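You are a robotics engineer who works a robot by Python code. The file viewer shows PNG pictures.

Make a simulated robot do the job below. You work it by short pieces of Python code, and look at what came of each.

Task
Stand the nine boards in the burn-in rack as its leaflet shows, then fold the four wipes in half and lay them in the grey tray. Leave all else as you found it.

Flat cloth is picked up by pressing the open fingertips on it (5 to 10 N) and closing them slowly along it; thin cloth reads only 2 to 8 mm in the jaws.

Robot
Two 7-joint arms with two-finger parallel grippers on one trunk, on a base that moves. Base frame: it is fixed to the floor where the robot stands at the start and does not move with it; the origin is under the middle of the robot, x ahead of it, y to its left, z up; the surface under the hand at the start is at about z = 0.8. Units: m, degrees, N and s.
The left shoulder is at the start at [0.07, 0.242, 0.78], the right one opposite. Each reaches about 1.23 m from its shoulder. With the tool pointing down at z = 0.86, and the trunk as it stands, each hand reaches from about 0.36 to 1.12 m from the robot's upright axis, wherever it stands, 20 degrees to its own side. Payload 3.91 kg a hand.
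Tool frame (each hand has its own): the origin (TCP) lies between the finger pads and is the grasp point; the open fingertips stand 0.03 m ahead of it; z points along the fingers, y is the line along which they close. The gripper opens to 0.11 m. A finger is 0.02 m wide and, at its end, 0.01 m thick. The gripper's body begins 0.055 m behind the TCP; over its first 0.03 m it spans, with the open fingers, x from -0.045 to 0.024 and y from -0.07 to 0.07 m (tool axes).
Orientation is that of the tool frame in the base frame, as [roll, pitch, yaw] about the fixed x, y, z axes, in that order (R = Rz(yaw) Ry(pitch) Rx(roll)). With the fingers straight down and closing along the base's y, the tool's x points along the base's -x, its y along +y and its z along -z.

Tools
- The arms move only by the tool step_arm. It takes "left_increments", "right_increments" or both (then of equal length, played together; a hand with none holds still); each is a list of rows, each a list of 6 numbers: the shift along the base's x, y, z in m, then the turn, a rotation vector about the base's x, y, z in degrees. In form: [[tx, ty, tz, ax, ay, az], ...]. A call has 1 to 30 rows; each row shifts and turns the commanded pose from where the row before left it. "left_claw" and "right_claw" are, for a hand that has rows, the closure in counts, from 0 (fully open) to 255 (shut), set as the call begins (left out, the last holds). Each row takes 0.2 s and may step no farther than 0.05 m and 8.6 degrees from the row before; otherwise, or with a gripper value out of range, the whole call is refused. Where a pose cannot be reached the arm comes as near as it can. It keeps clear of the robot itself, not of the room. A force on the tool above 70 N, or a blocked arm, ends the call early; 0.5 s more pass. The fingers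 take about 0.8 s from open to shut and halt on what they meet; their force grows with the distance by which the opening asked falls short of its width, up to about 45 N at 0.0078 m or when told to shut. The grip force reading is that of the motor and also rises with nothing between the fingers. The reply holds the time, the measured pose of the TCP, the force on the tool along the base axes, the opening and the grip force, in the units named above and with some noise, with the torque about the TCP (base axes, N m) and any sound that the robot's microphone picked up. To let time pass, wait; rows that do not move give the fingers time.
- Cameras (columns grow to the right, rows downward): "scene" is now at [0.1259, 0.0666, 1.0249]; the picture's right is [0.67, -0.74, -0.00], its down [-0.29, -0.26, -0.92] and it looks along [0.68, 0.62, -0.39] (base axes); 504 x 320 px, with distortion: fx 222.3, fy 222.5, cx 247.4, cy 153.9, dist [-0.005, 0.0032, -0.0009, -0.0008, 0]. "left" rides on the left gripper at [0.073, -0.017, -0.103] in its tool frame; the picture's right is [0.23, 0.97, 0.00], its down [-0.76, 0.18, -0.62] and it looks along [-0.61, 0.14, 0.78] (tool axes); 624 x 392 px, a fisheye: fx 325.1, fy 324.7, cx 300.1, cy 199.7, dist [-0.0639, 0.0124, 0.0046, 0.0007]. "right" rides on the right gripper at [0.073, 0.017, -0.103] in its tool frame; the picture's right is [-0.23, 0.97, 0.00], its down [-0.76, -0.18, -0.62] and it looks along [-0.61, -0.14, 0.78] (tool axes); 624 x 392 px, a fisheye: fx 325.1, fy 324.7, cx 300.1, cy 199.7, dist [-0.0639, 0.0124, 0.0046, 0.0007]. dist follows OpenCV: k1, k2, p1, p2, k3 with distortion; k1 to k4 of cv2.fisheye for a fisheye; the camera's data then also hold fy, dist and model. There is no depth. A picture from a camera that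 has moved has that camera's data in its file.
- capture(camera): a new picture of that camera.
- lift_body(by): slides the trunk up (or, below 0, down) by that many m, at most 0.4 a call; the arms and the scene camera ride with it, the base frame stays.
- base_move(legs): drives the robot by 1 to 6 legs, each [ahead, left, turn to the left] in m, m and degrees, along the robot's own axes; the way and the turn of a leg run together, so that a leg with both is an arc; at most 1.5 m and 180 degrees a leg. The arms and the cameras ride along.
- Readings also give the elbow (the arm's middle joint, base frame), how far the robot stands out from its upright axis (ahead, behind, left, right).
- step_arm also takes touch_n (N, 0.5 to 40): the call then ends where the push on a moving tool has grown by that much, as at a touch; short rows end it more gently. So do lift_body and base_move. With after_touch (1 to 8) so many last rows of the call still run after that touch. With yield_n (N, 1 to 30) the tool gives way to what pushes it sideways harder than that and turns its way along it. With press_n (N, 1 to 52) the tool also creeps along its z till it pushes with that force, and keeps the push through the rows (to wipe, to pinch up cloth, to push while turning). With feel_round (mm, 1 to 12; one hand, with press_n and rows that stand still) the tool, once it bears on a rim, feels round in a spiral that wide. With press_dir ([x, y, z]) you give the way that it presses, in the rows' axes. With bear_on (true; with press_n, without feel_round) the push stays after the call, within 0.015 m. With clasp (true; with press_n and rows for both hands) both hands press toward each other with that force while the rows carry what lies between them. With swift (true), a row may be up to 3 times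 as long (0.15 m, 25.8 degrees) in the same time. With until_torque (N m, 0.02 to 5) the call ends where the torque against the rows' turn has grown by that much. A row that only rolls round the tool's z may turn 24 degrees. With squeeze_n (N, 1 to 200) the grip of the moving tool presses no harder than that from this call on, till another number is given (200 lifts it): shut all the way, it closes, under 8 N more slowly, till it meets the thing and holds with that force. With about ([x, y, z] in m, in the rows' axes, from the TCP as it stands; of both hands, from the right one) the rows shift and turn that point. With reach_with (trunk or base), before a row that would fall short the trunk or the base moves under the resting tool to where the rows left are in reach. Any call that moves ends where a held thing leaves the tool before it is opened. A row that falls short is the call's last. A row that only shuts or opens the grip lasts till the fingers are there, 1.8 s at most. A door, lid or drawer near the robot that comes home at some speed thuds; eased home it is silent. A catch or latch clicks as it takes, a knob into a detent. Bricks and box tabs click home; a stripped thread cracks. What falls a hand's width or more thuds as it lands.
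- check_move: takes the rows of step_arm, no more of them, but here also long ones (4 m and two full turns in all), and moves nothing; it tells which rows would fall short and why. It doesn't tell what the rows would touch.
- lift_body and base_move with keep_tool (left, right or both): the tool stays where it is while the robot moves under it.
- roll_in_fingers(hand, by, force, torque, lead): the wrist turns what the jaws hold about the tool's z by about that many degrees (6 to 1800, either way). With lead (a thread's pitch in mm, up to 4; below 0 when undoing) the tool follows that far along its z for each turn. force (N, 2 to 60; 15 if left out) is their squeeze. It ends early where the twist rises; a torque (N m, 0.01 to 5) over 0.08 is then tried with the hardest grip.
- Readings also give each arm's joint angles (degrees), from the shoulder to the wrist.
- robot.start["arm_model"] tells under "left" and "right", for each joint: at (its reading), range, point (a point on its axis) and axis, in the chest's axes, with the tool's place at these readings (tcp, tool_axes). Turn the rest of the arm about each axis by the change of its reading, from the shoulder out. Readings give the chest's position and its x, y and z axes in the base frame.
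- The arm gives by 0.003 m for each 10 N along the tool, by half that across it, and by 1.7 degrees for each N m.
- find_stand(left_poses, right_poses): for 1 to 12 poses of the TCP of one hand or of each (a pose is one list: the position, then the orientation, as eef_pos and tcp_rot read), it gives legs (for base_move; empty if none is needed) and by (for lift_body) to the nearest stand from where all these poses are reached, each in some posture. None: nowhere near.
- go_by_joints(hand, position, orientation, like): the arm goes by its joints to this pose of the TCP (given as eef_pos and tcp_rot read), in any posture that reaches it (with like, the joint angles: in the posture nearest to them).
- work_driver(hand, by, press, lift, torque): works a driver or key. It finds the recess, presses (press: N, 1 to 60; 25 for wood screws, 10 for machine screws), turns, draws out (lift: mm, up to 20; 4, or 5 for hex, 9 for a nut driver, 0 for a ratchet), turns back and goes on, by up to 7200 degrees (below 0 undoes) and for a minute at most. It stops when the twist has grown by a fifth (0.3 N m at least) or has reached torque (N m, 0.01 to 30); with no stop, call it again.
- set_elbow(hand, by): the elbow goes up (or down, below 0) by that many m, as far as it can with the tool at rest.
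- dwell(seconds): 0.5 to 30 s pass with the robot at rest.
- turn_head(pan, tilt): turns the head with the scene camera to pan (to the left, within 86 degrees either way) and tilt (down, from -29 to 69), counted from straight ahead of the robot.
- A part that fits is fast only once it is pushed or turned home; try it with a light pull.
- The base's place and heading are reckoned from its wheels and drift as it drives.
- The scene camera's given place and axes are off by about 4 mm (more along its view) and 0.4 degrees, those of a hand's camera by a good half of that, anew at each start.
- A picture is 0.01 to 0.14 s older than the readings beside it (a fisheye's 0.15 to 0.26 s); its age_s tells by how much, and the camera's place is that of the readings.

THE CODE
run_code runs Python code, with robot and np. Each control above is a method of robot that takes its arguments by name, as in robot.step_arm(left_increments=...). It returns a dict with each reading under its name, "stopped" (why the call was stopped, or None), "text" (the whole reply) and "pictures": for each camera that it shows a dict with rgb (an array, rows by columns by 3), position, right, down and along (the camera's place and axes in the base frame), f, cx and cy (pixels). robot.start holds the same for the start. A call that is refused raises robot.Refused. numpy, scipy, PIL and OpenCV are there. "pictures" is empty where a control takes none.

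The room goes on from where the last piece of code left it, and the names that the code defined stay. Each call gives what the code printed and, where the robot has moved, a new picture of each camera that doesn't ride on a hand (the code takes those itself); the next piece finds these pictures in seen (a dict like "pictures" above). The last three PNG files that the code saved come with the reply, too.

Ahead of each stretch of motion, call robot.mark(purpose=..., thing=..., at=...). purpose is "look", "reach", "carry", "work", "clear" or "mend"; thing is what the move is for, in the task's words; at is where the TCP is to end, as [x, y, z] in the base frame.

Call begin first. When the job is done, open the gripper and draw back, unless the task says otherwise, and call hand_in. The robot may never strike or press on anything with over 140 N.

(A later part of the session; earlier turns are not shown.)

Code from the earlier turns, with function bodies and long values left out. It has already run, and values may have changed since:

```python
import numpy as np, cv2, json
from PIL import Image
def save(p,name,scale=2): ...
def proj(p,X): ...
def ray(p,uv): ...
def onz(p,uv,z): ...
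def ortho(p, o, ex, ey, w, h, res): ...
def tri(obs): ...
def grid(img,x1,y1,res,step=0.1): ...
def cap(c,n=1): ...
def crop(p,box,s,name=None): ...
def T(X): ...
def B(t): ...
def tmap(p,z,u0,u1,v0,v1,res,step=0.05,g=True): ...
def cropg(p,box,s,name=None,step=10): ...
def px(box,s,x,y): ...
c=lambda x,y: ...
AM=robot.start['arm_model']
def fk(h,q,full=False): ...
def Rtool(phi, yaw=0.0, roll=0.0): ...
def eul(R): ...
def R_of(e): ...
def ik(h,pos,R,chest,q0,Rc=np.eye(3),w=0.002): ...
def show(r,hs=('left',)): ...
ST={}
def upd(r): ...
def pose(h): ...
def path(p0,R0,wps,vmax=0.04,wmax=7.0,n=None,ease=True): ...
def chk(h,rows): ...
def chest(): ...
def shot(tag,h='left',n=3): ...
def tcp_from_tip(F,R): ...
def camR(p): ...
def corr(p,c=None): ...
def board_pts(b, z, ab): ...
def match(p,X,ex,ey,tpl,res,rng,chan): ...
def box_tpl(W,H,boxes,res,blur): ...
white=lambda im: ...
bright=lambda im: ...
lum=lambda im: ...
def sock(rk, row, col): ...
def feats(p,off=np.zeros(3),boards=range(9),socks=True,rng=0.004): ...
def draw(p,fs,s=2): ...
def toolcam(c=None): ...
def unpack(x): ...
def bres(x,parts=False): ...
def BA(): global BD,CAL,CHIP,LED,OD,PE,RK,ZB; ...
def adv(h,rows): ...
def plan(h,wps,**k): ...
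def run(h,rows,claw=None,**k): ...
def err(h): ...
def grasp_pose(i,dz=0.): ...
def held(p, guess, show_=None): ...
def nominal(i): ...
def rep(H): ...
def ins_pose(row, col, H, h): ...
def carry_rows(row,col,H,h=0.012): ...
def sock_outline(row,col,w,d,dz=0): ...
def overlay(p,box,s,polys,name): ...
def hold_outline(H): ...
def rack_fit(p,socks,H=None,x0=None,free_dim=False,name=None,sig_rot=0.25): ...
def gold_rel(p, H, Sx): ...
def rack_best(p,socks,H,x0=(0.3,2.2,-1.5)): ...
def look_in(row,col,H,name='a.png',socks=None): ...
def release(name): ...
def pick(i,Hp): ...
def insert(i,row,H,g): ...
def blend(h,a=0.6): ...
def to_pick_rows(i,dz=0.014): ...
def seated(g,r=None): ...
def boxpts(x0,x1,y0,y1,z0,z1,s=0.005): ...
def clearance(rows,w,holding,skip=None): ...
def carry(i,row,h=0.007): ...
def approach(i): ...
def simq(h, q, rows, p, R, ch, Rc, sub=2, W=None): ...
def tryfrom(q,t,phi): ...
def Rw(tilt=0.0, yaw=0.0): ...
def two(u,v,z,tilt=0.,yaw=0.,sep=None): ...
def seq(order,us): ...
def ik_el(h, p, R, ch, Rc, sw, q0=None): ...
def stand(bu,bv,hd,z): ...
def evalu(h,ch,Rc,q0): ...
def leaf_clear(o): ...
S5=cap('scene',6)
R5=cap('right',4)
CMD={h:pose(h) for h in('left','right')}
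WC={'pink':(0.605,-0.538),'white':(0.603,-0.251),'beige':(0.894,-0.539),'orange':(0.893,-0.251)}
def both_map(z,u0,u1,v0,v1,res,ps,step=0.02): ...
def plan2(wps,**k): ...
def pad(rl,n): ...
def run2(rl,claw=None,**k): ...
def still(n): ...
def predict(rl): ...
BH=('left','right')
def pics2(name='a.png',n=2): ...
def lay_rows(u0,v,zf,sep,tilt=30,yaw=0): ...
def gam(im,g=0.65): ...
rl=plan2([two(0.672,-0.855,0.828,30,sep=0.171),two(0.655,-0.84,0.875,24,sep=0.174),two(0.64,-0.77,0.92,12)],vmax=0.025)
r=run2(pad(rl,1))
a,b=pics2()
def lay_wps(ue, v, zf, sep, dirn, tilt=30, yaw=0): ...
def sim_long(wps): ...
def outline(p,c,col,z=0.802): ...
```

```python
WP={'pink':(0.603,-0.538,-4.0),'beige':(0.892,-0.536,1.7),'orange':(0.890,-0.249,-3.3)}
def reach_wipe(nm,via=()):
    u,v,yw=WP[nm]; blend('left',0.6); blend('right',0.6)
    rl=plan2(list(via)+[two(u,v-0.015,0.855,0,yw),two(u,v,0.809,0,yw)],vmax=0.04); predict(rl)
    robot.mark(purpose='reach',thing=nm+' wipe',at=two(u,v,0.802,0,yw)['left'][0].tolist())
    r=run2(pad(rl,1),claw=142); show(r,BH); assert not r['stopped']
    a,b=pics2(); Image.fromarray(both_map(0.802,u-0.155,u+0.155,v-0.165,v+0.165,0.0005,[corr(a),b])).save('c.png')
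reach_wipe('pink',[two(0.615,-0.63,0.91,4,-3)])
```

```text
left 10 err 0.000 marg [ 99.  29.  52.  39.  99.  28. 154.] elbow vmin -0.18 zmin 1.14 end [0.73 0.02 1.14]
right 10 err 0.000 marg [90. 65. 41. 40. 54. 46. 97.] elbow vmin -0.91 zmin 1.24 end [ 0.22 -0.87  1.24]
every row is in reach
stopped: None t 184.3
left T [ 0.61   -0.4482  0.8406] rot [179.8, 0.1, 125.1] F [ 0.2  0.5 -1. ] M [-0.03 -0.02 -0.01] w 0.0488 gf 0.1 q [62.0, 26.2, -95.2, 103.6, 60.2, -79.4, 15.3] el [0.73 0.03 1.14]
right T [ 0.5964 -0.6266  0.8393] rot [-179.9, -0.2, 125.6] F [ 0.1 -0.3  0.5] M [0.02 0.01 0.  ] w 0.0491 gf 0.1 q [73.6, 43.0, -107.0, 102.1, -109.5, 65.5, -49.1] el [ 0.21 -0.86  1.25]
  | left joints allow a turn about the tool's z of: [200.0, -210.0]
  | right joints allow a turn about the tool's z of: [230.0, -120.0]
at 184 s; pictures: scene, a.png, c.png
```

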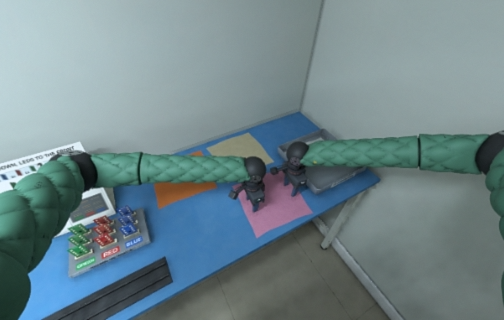

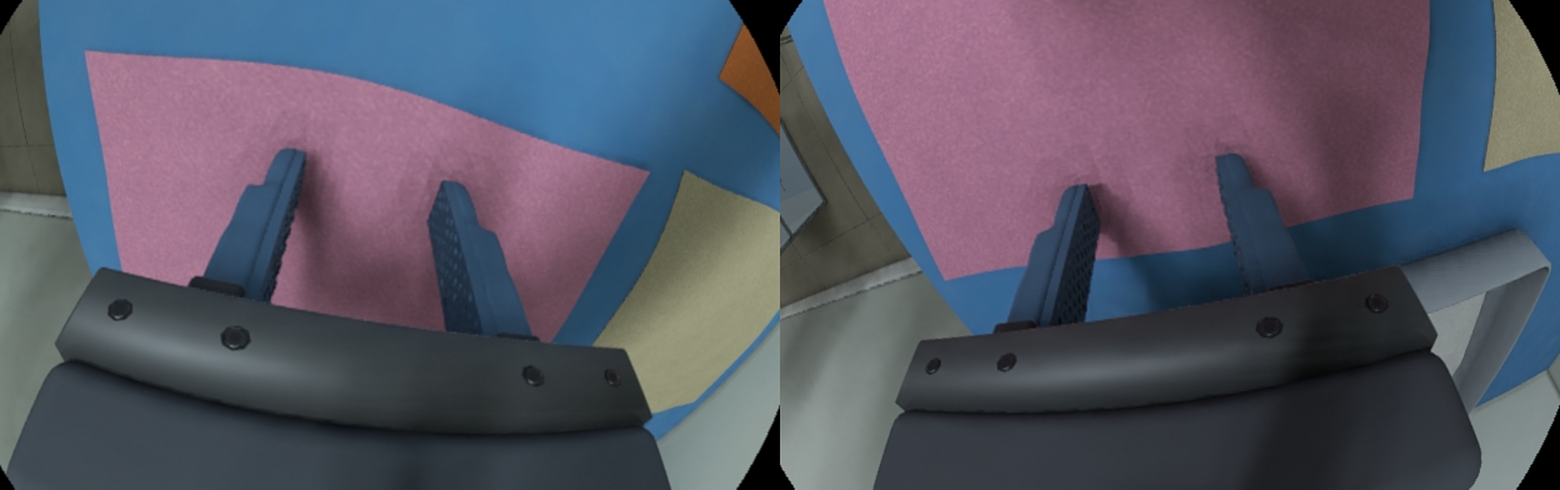

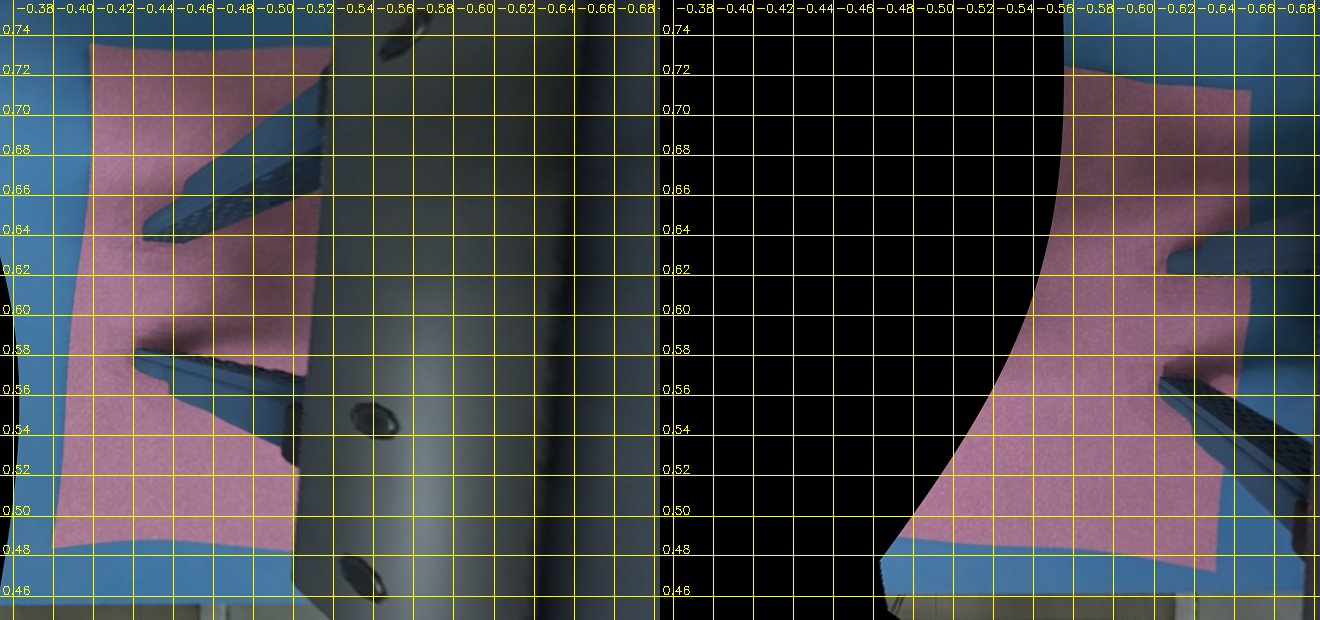

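```python
def pinch(nm):
    u,v,yw=WP[nm]
    robot.mark(purpose='work',thing=nm+' wipe',at=two(u,v,0.965,0,yw)['left'][0].tolist())
    r=run2(still(5),press_n=7); show(r,BH); assert all(3<ST[h+'_wrist_force'][2]<14 for h in BH)
    r=run2(still(6),claw=255,press_n=7,squeeze_n=15); show(r,BH)
    a,b=pics2('c.png'); assert all(0.001<ST[h+'_width']<0.009 for h in BH)
    return np.linalg.norm(pose('left')[0]-pose('right')[0])
def lift_carry(nm,sep,u0,v0=-0.855,via=()):
    u,v,yw=WP[nm]
    rl=plan2([two(u,v,0.935,0,yw,sep)],vmax=0.022); r=run2(rl); assert not r['stopped']; show(r,BH)
    blend('left',0.5); blend('right',0.5)
    rl=plan2([two(u+(u0-u)*0.12,v+(v0-v)*0.12,0.975,0,yw*0.8,sep)]+list(via)+[two(u0,v0,0.975,0,0,sep)],vmax=0.036); predict(rl)
    robot.mark(purpose='carry',thing=nm+' wipe',at=two(u0,v0,0.85,0,0,sep)['left'][0].tolist())
    r=run2(pad(rl,2)); show(r,BH); assert not r['stopped']; blend('left',0.8); blend('right',0.8)
    a,b=pics2(); crop(cap('scene',4),(250,90,400,220),6,'b.png')
sep=pinch('pink')-0.003; print(sep)
lift_carry('pink',sep,0.565)
```

```text
stopped: None t 185.5
left T [ 0.6081 -0.4483  0.8323] rot [179.7, 0.2, 125.0] F [ 1.2 -1.2  8.6] M [0.03 0.13 0.01] w 0.0488 gf 0.1 q [61.4, 26.0, -95.4, 102.8, 59.8, -78.8, 14.9] el [0.73 0.03 1.14]
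right T [ 0.5971 -0.6261  0.8311] rot [180.0, -0.2, 125.6] F [1.  0.5 5.8] M [-0.03  0.01 -0.01] w 0.0491 gf 0.0 q [73.0, 42.6, -107.1, 101.2, -109.9, 64.9, -49.3] el [ 0.21 -0.86  1.25]
  | left joints allow a turn about the tool's z of: [200.0, -210.0]
  | right joints allow a turn about the tool's z of: [230.0, -120.0]
stopped: None t 190.3
left T [ 0.6098 -0.4489  0.8312] rot [180.0, 0.2, 125.2] F [-0.4  0.2  5.4] M [ 0.03 -0.03  0.01] w 0.0024 gf 21.6 q [61.3, 26.1, -95.1, 102.7, 60.1, -78.9, 14.8] el [0.73 0.03 1.14]
right T [ 0.5974 -0.6263  0.8311] rot [180.0, -0.4, 125.2] F [0.7 1.1 7.1] M [-0.02 -0.02  0.  ] w 0.0024 gf 14.5 q [72.9, 42.7, -106.9, 101.2, -109.9, 64.9, -49.2] el [ 0.21 -0.86  1.25]
  | left joints allow a turn about the tool's z of: [200.0, -210.0]
  | right joints allow a turn about the tool's z of: [230.0, -120.0]
0.17481549426301413
stopped: None t 192.5
left T [ 0.6079 -0.451   0.9632] rot [-180.0, -0.2, 125.2] F [ 0.1 -0.3 -0.7] M [ 0.02 -0.03  0.01] w 0.0024 gf 21.2 q [68.1, 27.6, -90.3, 111.0, 67.6, -87.2, 18.0] el [0.75 0.03 1.2 ]
right T [ 0.5983 -0.6249  0.9619] rot [-179.9, 0.0, 125.2] F [-0.3  0.3 -0.5] M [ 0.02 -0.03  0.02] w 0.0022 gf 14.3 q [80.5, 46.5, -103.1, 109.6, -103.8, 73.5, -48.1] el [ 0.19 -0.88  1.31]
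  | left joints allow a turn about the tool's z of: [190.0, -170.0]
  | right joints allow a turn about the tool's z of: [220.0, -120.0]
left 12 err 0.000 marg [ 98.  17.  57.  34.  92.  25. 152.] elbow vmin -0.28 zmin 1.20 end [ 0.65 -0.28  1.22]
right 12 err 0.000 marg [86. 70. 44. 34. 61. 40. 84.] elbow vmin -0.92 zmin 1.31 end [ 0.09 -0.92  1.34]
every row is in reach
stopped: None t 195.7
left T [ 0.5653 -0.7664  1.0035] rot [179.6, 0.0, 129.3] F [ 0.  -0.3  0.3] M [-0.02  0.01 -0.02] w 0.0024 gf 21.9 q [72.3, -5.6, -86.6, 71.9, 70.9, -88.9, 15.2] el [ 0.65 -0.27  1.22]
right T [ 0.5637 -0.9428  1.0024] rot [-179.7, 0.3, 129.3] F [ 0.8  0.2 -0.6] M [-0.01 -0.    0.  ] w 0.0022 gf 14.0 q [84.6, 59.2, -101.5, 88.7, -93.3, 73.6, -87.8] el [ 0.08 -0.91  1.35]
  | left joints allow a turn about the tool's z of: [180.0, -170.0]
  | right joints allow a turn about the tool's z of: [260.0, -80.0]
at 196 s; pictures: scene, c.png, a.png, b.png
```

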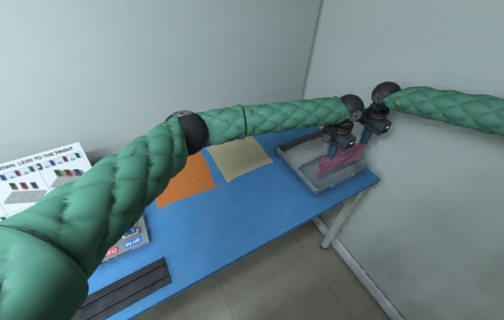

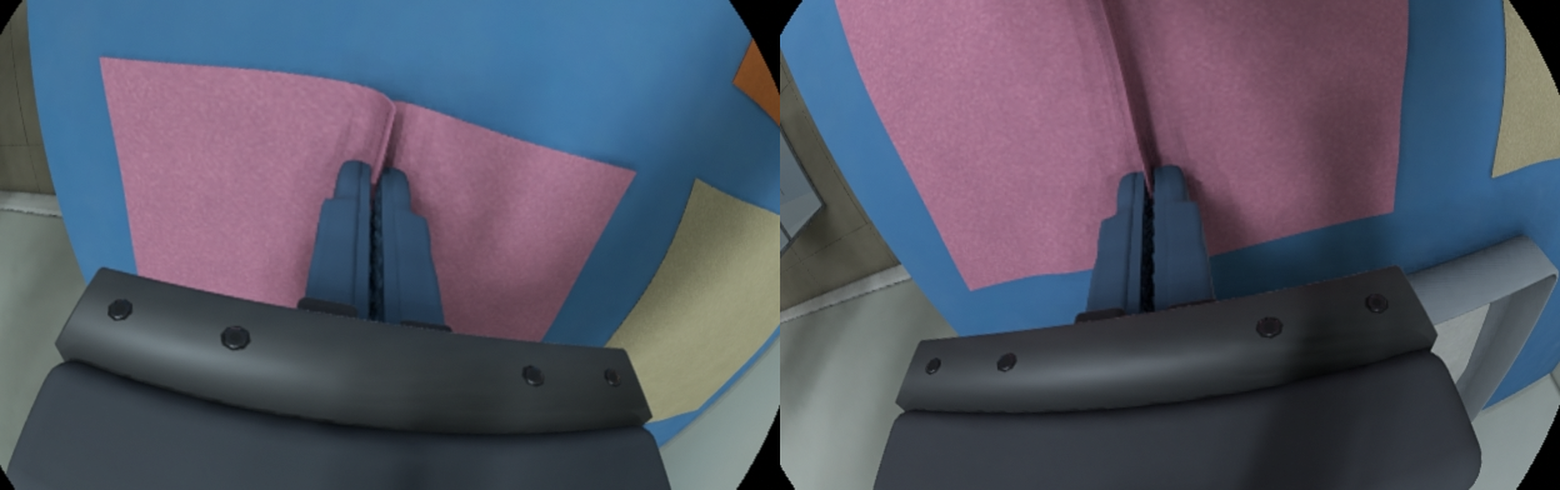

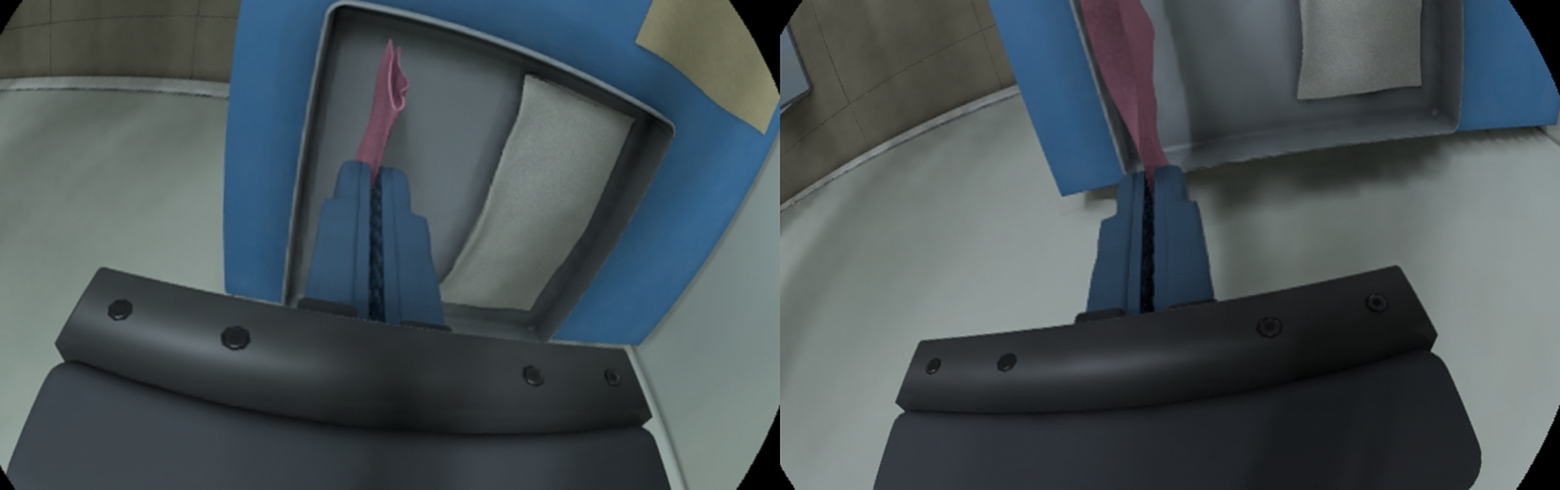

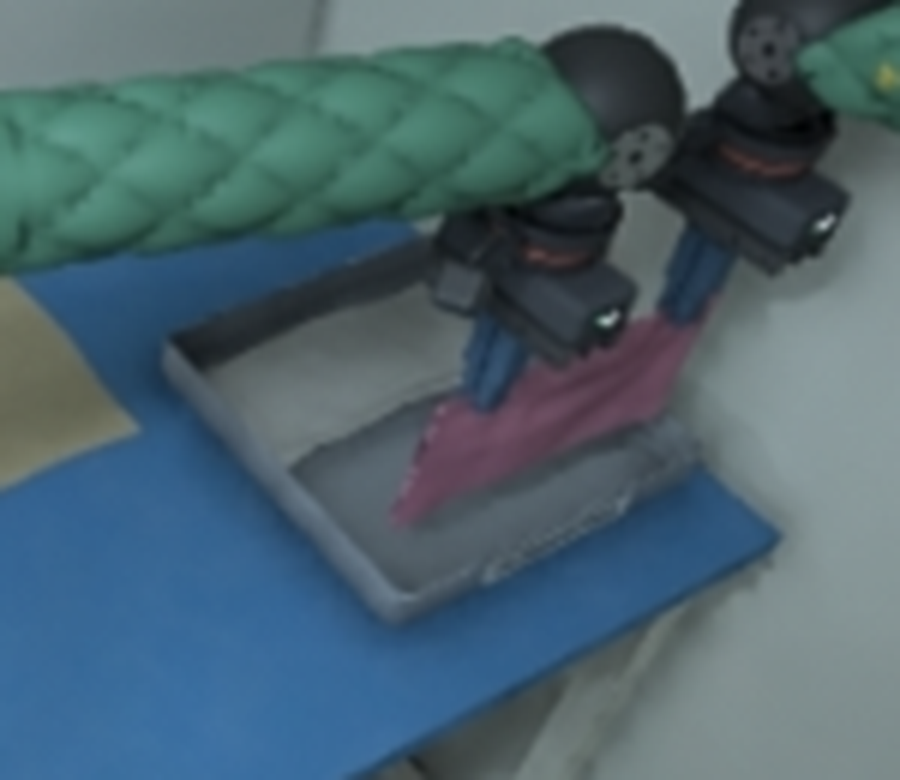

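```python
w=lay_wps(0.659,-0.857,0.804,sep,1); w[0]=two(0.557,-0.857,0.932,0,0,sep)
rl=plan2(w,vmax=0.014,wmax=5); predict(rl)
r=run2(rl); show(r,BH)
a,b=pics2(n=3)
Image.fromarray(gam(both_map(0.807,0.51,0.83,-1.03,-0.69,0.00045,[corr(a),b]))).save('c.png')
```

```text
left 18 err 0.000 marg [ 98.   6.  59.  21.  75.  27. 146.] elbow vmin -0.34 zmin 1.15 end [ 0.57 -0.34  1.16]
right 18 err 0.000 marg [86. 49. 39. 38. 70. 23. 69.] elbow vmin -0.92 zmin 1.23 end [ 0.35 -0.79  1.23]
every row is in reach
stopped: None t 200.3
left T [ 0.6728 -0.7686  0.8438] rot [-149.4, 0.1, 129.1] F [-0.8  0.3 -0.3] M [ 0.   -0.04  0.  ] w 0.0024 gf 21.1 q [63.3, -15.5, -76.0, 26.0, 88.1, -87.0, -24.5] el [ 0.57 -0.32  1.16]
right T [ 0.6752 -0.9436  0.8448] rot [-150.2, -0.1, 129.1] F [ 0.7 -0.4  0.4] M [-0.01  0.05  0.01] w 0.0022 gf 13.5 q [74.8, 27.6, -107.8, 41.8, -87.5, 92.0, -102.2] el [ 0.33 -0.79  1.24]
  | left joints allow a turn about the tool's z of: [0.0, -100.0]
  | right joints allow a turn about the tool's z of: [280.0, -60.0]
at 200 s; pictures: scene, a.png, c.png
```

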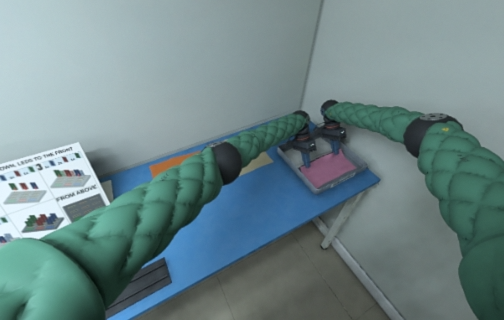

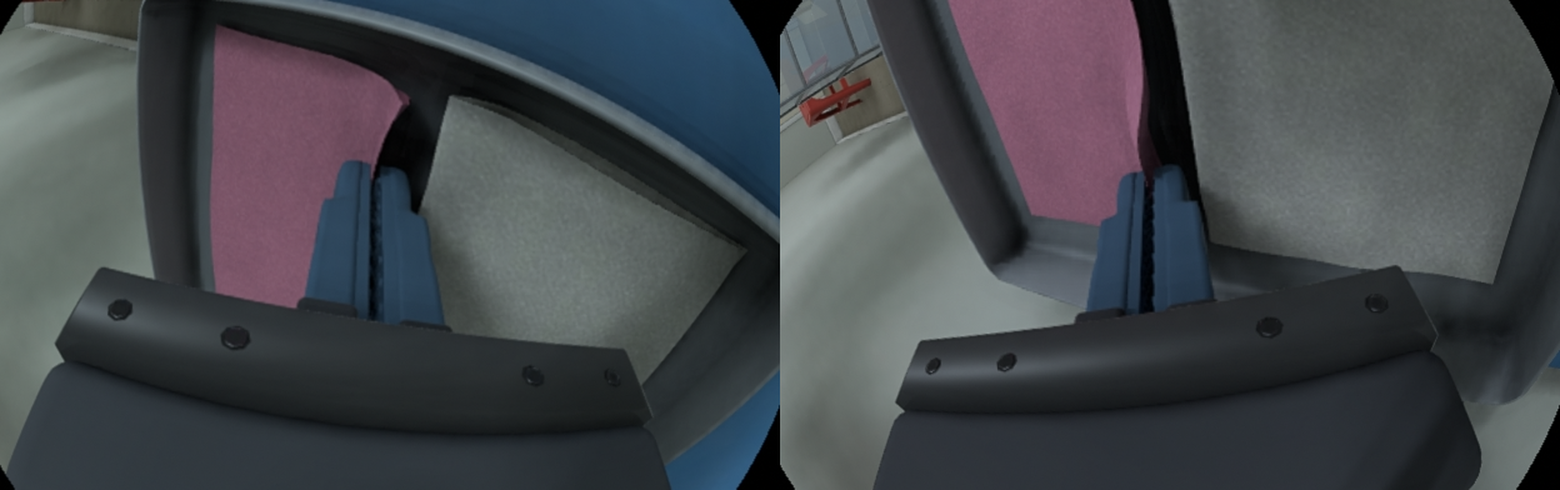

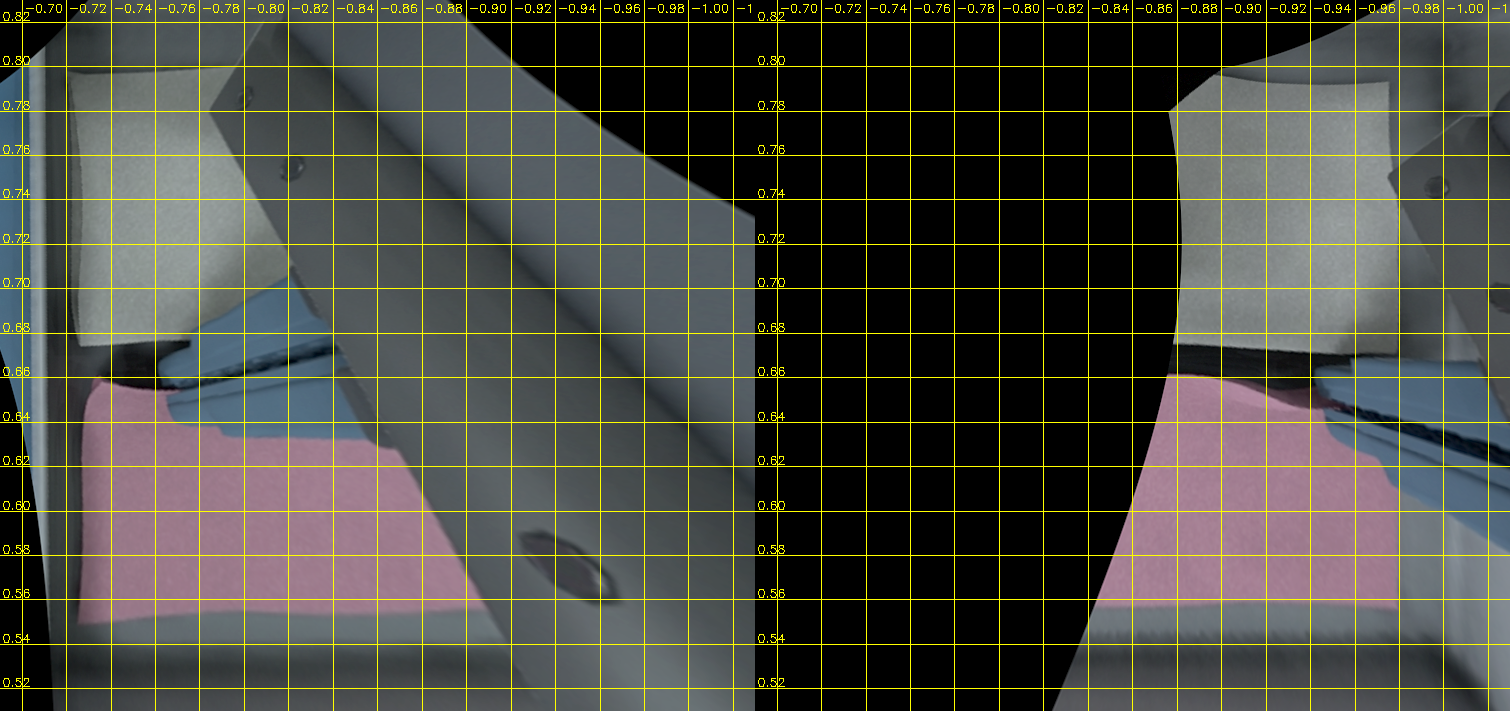

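```python
robot.mark(purpose='clear',thing='pink wipe',at=two(0.69,-0.845,0.875,-18)['left'][0].tolist())
r=run2(still(1),claw=222); show(r,BH)
rl=plan2([two(0.674,-0.856,0.832,-28,sep=sep),two(0.69,-0.84,0.875,-18),two(0.72,-0.775,0.915,-8)],vmax=0.025); predict(rl)
r=run2(pad(rl,1)); show(r,BH)
a,b=pics2(n=3); crop(cap('scene',4),(260,100,380,210),8,'b.png')
Image.fromarray(gam(both_map(0.807,0.51,0.83,-1.03,-0.69,0.00045,[corr(a),b]))).save('c.png')
```

```text
stopped: None t 201.0
left T [ 0.6744 -0.7691  0.8443] rot [-149.4, 0.0, 129.1] F [ 0.1 -0.1  0.3] M [ 0.02 -0.05 -0.01] w 0.0141 gf 0.1 q [63.4, -15.9, -76.0, 25.0, 88.2, -87.2, -25.0] el [ 0.57 -0.32  1.16]
right T [ 0.6741 -0.9433  0.844 ] rot [-150.2, -0.1, 129.1] F [-0.5 -0.3  0.5] M [-0.03  0.01 -0.01] w 0.0141 gf 0.0 q [74.8, 27.6, -107.8, 41.7, -87.4, 92.0, -102.4] el [ 0.33 -0.79  1.24]
  | left joints allow a turn about the tool's z of: [0.0, -100.0]
  | right joints allow a turn about the tool's z of: [280.0, -60.0]
left 8 err 0.000 marg [101.   7.  64.  22.  76.  28. 146.] elbow vmin -0.34 zmin 1.16 end [ 0.7  -0.19  1.19]
right 8 err 0.000 marg [89. 49. 39. 38. 74. 23. 69.] elbow vmin -0.86 zmin 1.23 end [ 0.28 -0.86  1.3 ]
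left hand would fall short: row 1 (row 1: joint 2 at its end (1 is at the shoulder); short by 0.008 m and 1.0 degrees; another posture of the arm reaches the last pose; with reach_with the robot looks for a place from which the rows are in reach)
stopped: None t 203.4
left T [ 0.7239 -0.6875  0.9443] rot [-171.5, 0.0, 129.3] F [-0.3 -0.  -0.6] M [0.02 0.02 0.01] w 0.0141 gf 0.0 q [70.3, 4.3, -85.3, 65.0, 78.9, -84.4, -1.9] el [ 0.7  -0.18  1.2 ]
right T [ 0.725  -0.8637  0.9449] rot [-172.1, -0.2, 129.4] F [ 0.2 -1.2  0.1] M [ 0.03 -0.05 -0.02] w 0.0141 gf 0.1 q [81.3, 37.7, -102.1, 68.8, -90.0, 78.6, -86.5] el [ 0.27 -0.85  1.3 ]
  | left joints allow a turn about the tool's z of: [160.0, -180.0]
  | right joints allow a turn about the tool's z of: [260.0, -80.0]
at 203 s; pictures: scene, a.png, b.png, c.png
```

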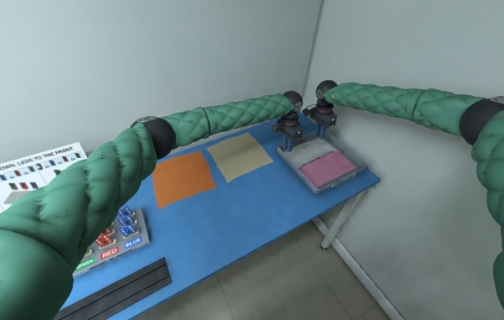

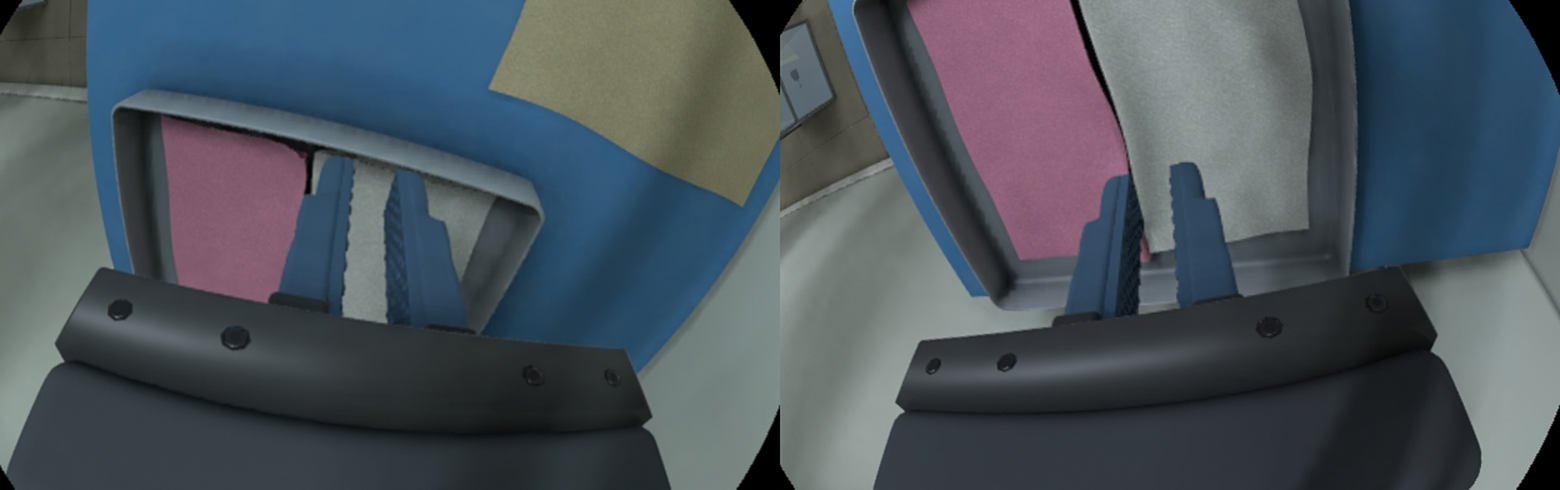

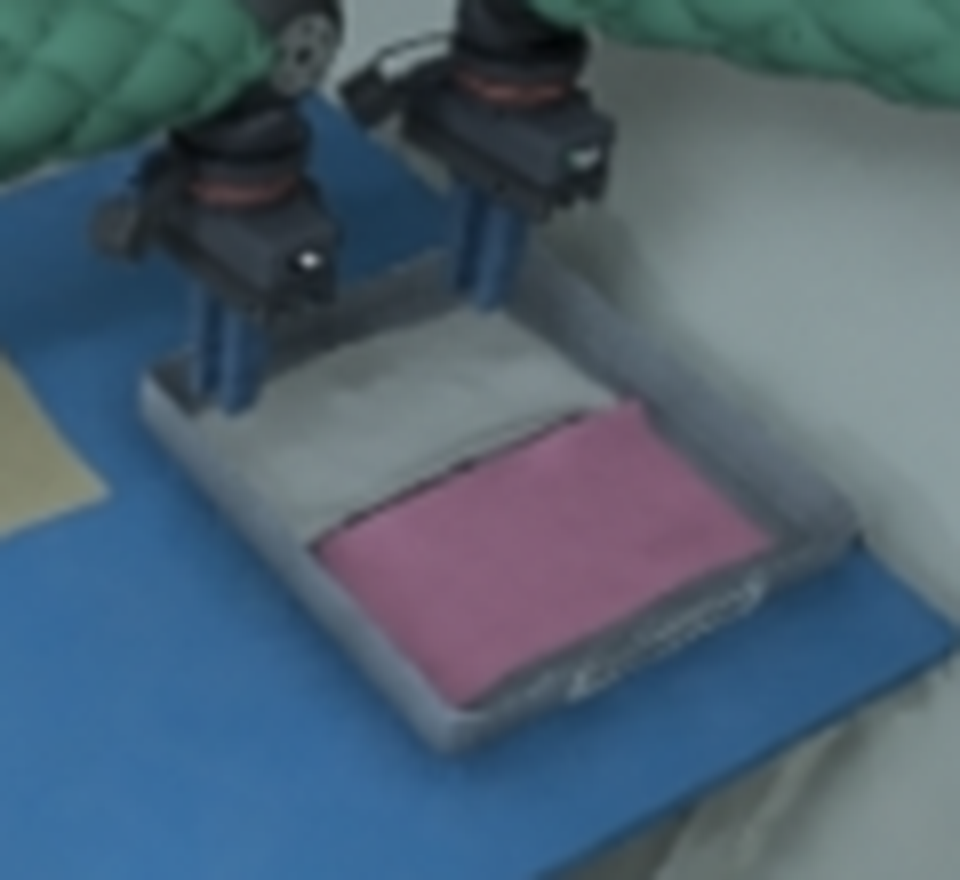

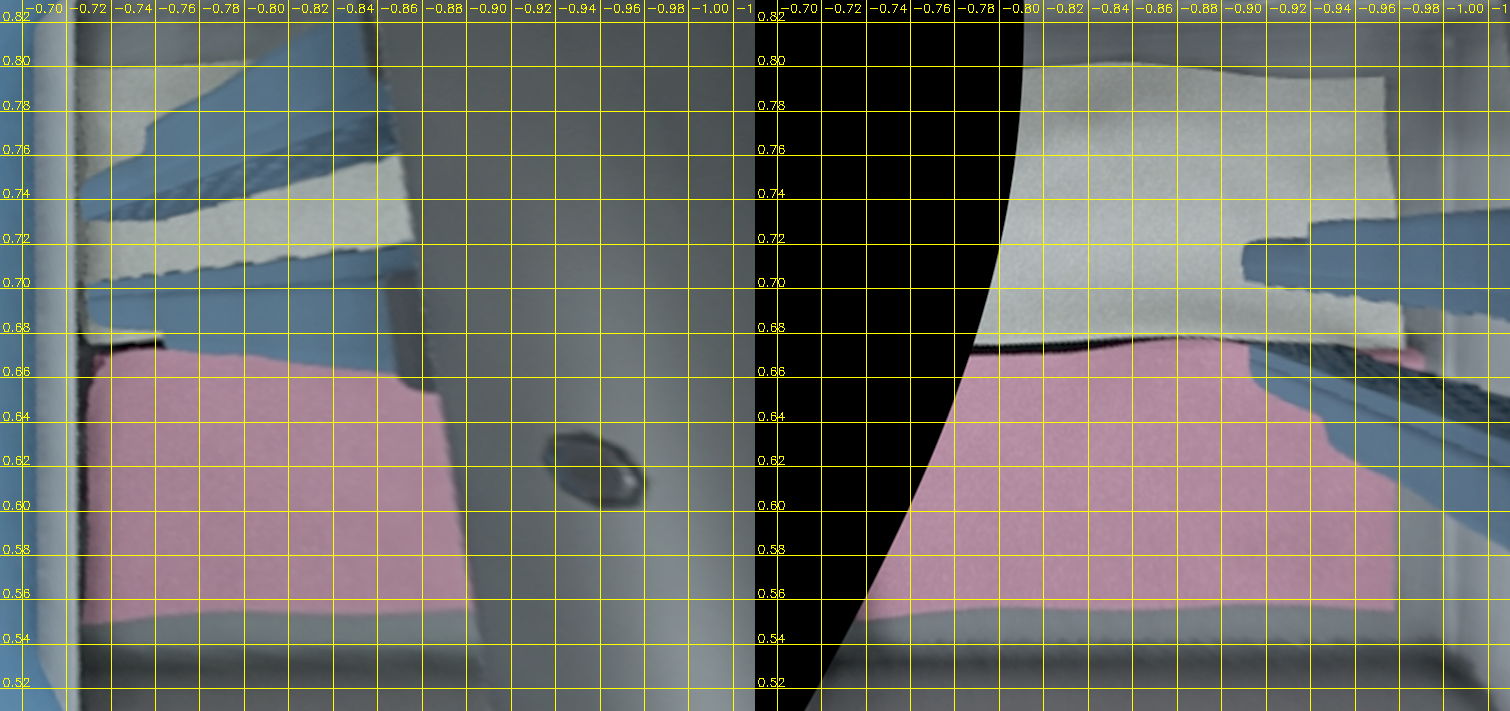

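```python
reach_wipe('beige',[two(0.83,-0.63,0.905,-2,1)])
```

```text
left 11 err 0.000 marg [100.  29.  58.  64.  85.  31. 161.] elbow vmin -0.18 zmin 1.18 end [0.75 0.01 1.18]
right 11 err 0.000 marg [89. 35. 45. 49. 70. 37. 86.] elbow vmin -0.85 zmin 1.22 end [ 0.44 -0.7   1.22]
every row is in reach
stopped: None t 206.8
left T [ 0.8884 -0.4475  0.8391] rot [180.0, 0.2, 130.8] F [-0.8 -0.4 -0.5] M [0. 0. 0.] w 0.049 gf 0.0 q [65.3, 26.2, -87.8, 74.2, 70.2, -75.2, -10.2] el [0.74 0.02 1.17]
right T [ 0.8958 -0.6204  0.8388] rot [179.9, 0.3, 130.8] F [-0.  -0.5  0. ] M [0.02 0.04 0.05] w 0.0489 gf 0.1 q [74.0, 13.3, -102.0, 53.2, -94.4, 67.7, -77.2] el [ 0.43 -0.69  1.23]
  | left joints allow a turn about the tool's z of: [160.0, -190.0]
  | right joints allow a turn about the tool's z of: [250.0, -90.0]
at 207 s; pictures: scene, a.png, c.png
```

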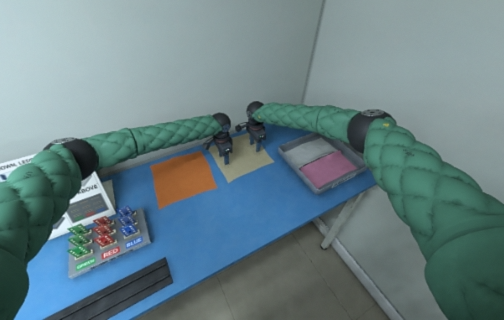

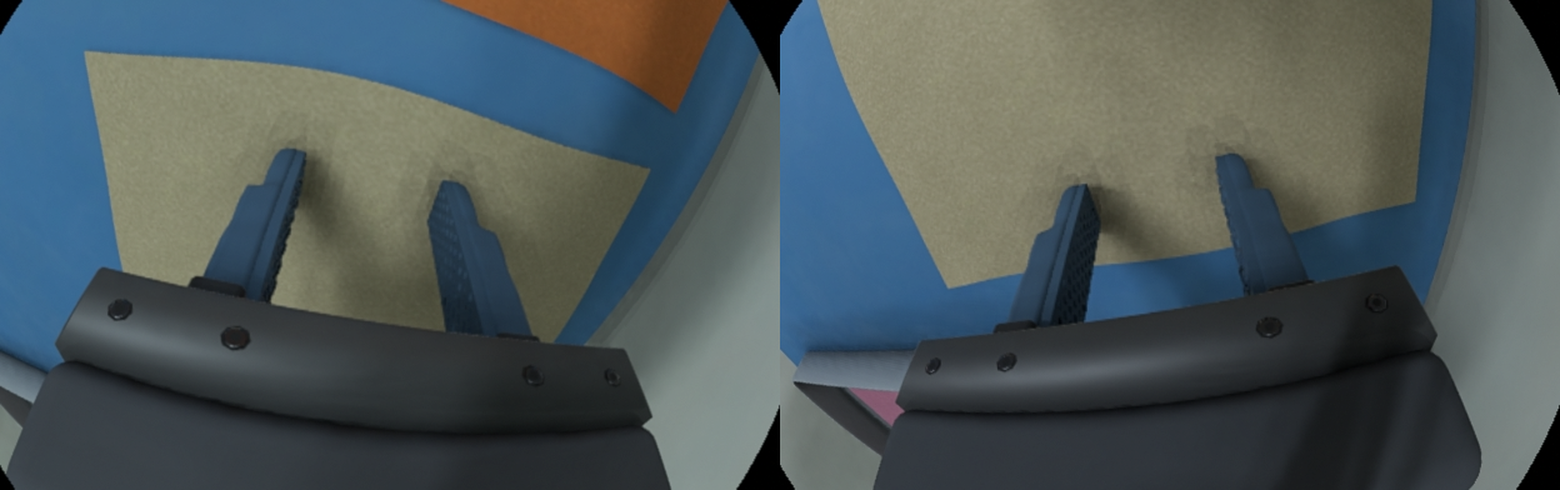

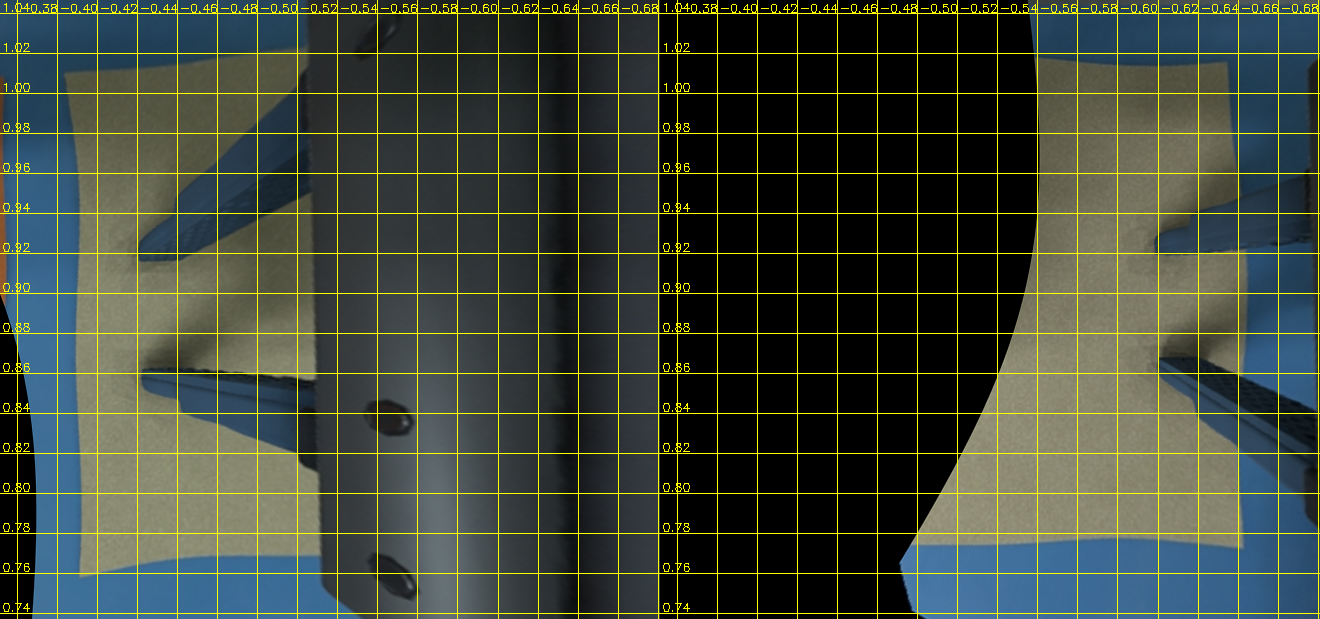

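```python
sep=pinch('beige')-0.003; print(sep)
lift_carry('beige',sep,0.797)
```

```text
stopped: None t 208.0
left T [ 0.8894 -0.448   0.8306] rot [180.0, 0.2, 130.8] F [0.4 1.2 8. ] M [0.08 0.05 0.01] w 0.0488 gf 0.1 q [64.8, 25.7, -87.8, 73.2, 69.9, -74.7, -10.7] el [0.74 0.02 1.17]
right T [ 0.895  -0.6227  0.8311] rot [179.9, 0.5, 130.9] F [ 0.9 -2.1  5.6] M [0.01 0.09 0.02] w 0.0489 gf 0.1 q [73.4, 12.9, -102.0, 52.0, -94.4, 67.3, -77.8] el [ 0.43 -0.69  1.22]
  | left joints allow a turn about the tool's z of: [160.0, -190.0]
  | right joints allow a turn about the tool's z of: [250.0, -90.0]
stopped: None t 213.2
left T [ 0.89   -0.4478  0.8314] rot [180.0, 0.2, 130.7] F [ 2.1 -1.5  6.8] M [ 0.04 -0.07 -0.02] w 0.0021 gf 22.8 q [64.7, 25.7, -87.6, 73.2, 69.8, -74.8, -10.8] el [0.74 0.02 1.17]
right T [ 0.8961 -0.6223  0.8313] rot [179.9, 0.1, 131.0] F [ 1.1 -0.1  6.5] M [-0.05 -0.04 -0.04] w 0.002 gf 14.1 q [73.3, 12.8, -101.8, 51.9, -94.2, 67.4, -78.2] el [ 0.43 -0.69  1.22]
  | left joints allow a turn about the tool's z of: [160.0, -190.0]
  | right joints allow a turn about the tool's z of: [250.0, -90.0]
0.17161663723712003
stopped: None t 216.0
left T [ 0.8891 -0.4516  0.9617] rot [179.8, -0.3, 131.2] F [ 0.5 -1.  -0.9] M [-0.02  0.03  0.  ] w 0.0021 gf 23.6 q [71.0, 29.0, -84.5, 82.0, 73.3, -83.8, -6.8] el [0.76 0.04 1.23]
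right T [ 0.8915 -0.6226  0.9622] rot [180.0, 0.1, 131.0] F [ 0.   0.2 -0.3] M [-0.    0.01 -0.01] w 0.002 gf 14.4 q [81.2, 18.2, -99.9, 63.9, -92.6, 74.6, -73.0] el [ 0.41 -0.73  1.3 ]
  | left joints allow a turn about the tool's z of: [160.0, -210.0]
  | right joints allow a turn about the tool's z of: [250.0, -90.0]
left 12 err 0.000 marg [ 94.  15.  63.  40.  89.  29. 160.] elbow vmin -0.29 zmin 1.23 end [ 0.66 -0.29  1.25]
right 12 err 0.000 marg [87. 41. 47. 49. 72. 38. 73.] elbow vmin -0.83 zmin 1.29 end [ 0.32 -0.83  1.31]
every row is in reach
stopped: None t 219.2
left T [ 0.7965 -0.7684  1.0033] rot [-179.9, 0.0, 129.3] F [-0.2  0.2  0.5] M [ 0.03  0.   -0.02] w 0.0021 gf 23.2 q [75.8, -7.0, -83.6, 43.8, 74.0, -84.9, -11.1] el [ 0.65 -0.28  1.26]
right T [ 0.7956 -0.9423  1.0033] rot [-180.0, -0.1, 129.0] F [ 0.2 -0.9  0.1] M [-0.01  0.03  0.  ] w 0.002 gf 14.1 q [82.4, 32.8, -97.0, 52.7, -88.8, 76.7, -97.8] el [ 0.31 -0.83  1.32]
  | left joints allow a turn about the tool's z of: [150.0, -190.0]
  | right joints allow a turn about the tool's z of: [270.0, -70.0]
at 220 s; pictures: scene, c.png, a.png, b.png
```

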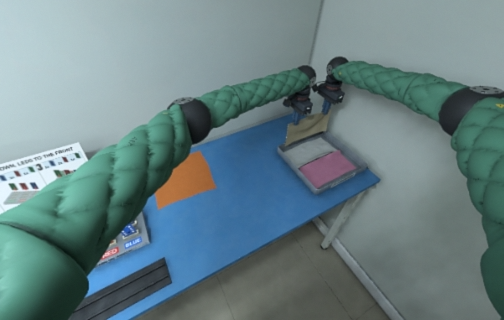

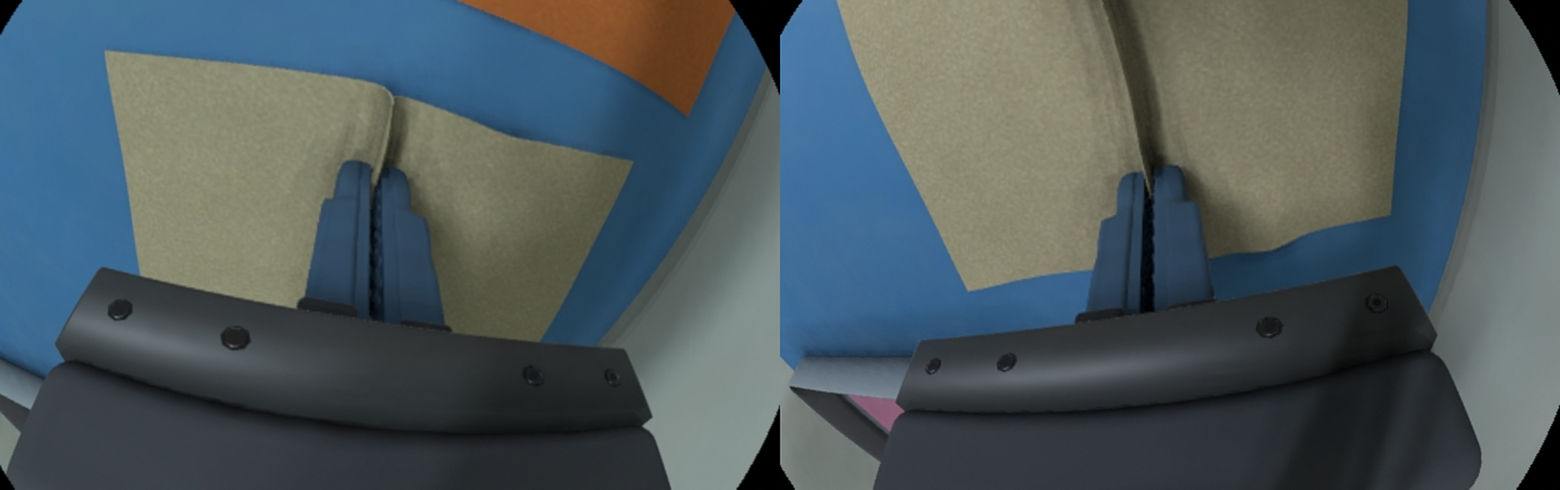

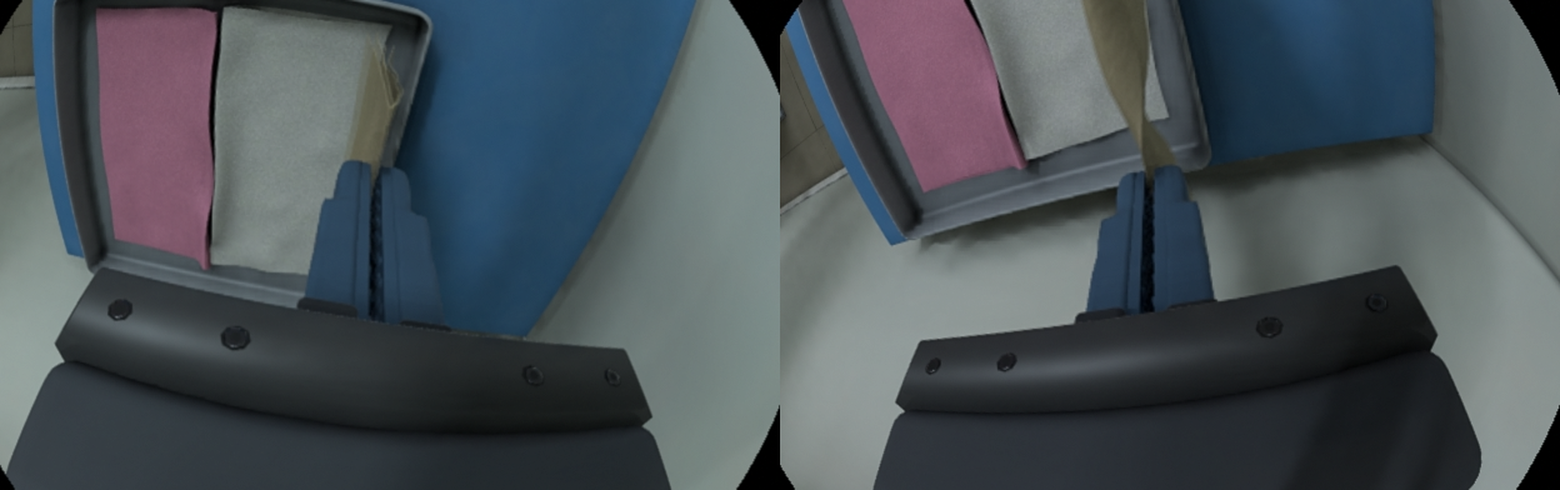

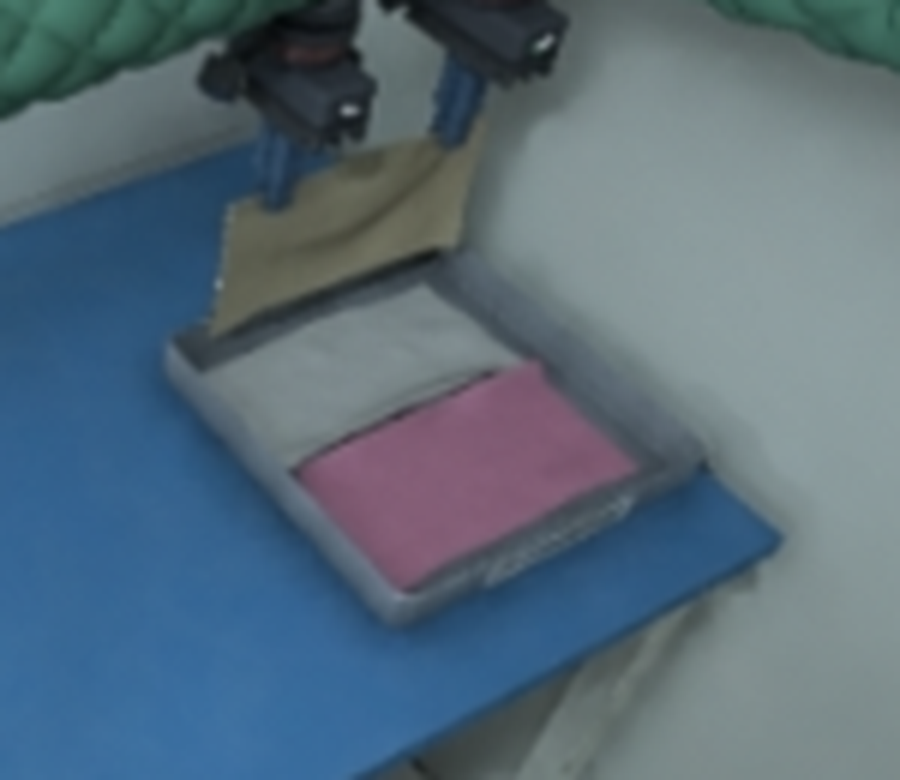

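```python
w=lay_wps(0.693,-0.857,0.809,sep,-1); w[-1]=two(0.693,-0.857,0.830,30,0,sep)
rl=plan2(w,vmax=0.014,wmax=5); predict(rl)
r=run2(rl); show(r,BH)
a,b=pics2(n=3)
Image.fromarray(gam(both_map(0.812,0.51,0.83,-1.03,-0.69,0.00045,[corr(a),b]))).save('c.png')
```

```text
left 17 err 0.000 marg [ 95.  13.  44.  36.  90.  31. 155.] elbow vmin -0.30 zmin 1.19 end [ 0.62 -0.3   1.19]
right 17 err 0.000 marg [88. 53. 50. 45. 66. 38. 72.] elbow vmin -0.90 zmin 1.23 end [ 0.13 -0.9   1.23]
every row is in reach
stopped: None t 224.4
left T [ 0.6782 -0.7711  0.8551] rot [150.1, -0.1, 129.0] F [-0.4 -0.   0.4] M [ 0.05 -0.   -0.02] w 0.0021 gf 23.3 q [70.6, -10.1, -104.0, 57.3, 48.2, -78.2, 17.8] el [ 0.62 -0.29  1.2 ]
right T [ 0.6792 -0.9423  0.8566] rot [149.9, -0.2, 129.1] F [ 0.2 -0.2  0.3] M [0.02 0.02 0.01] w 0.002 gf 13.8 q [67.9, 51.7, -94.4, 76.0, -98.2, 35.3, -91.6] el [ 0.12 -0.89  1.24]
  | left joints allow a turn about the tool's z of: [190.0, -180.0]
  | right joints allow a turn about the tool's z of: [270.0, -70.0]
at 224 s; pictures: scene, a.png, c.png
```

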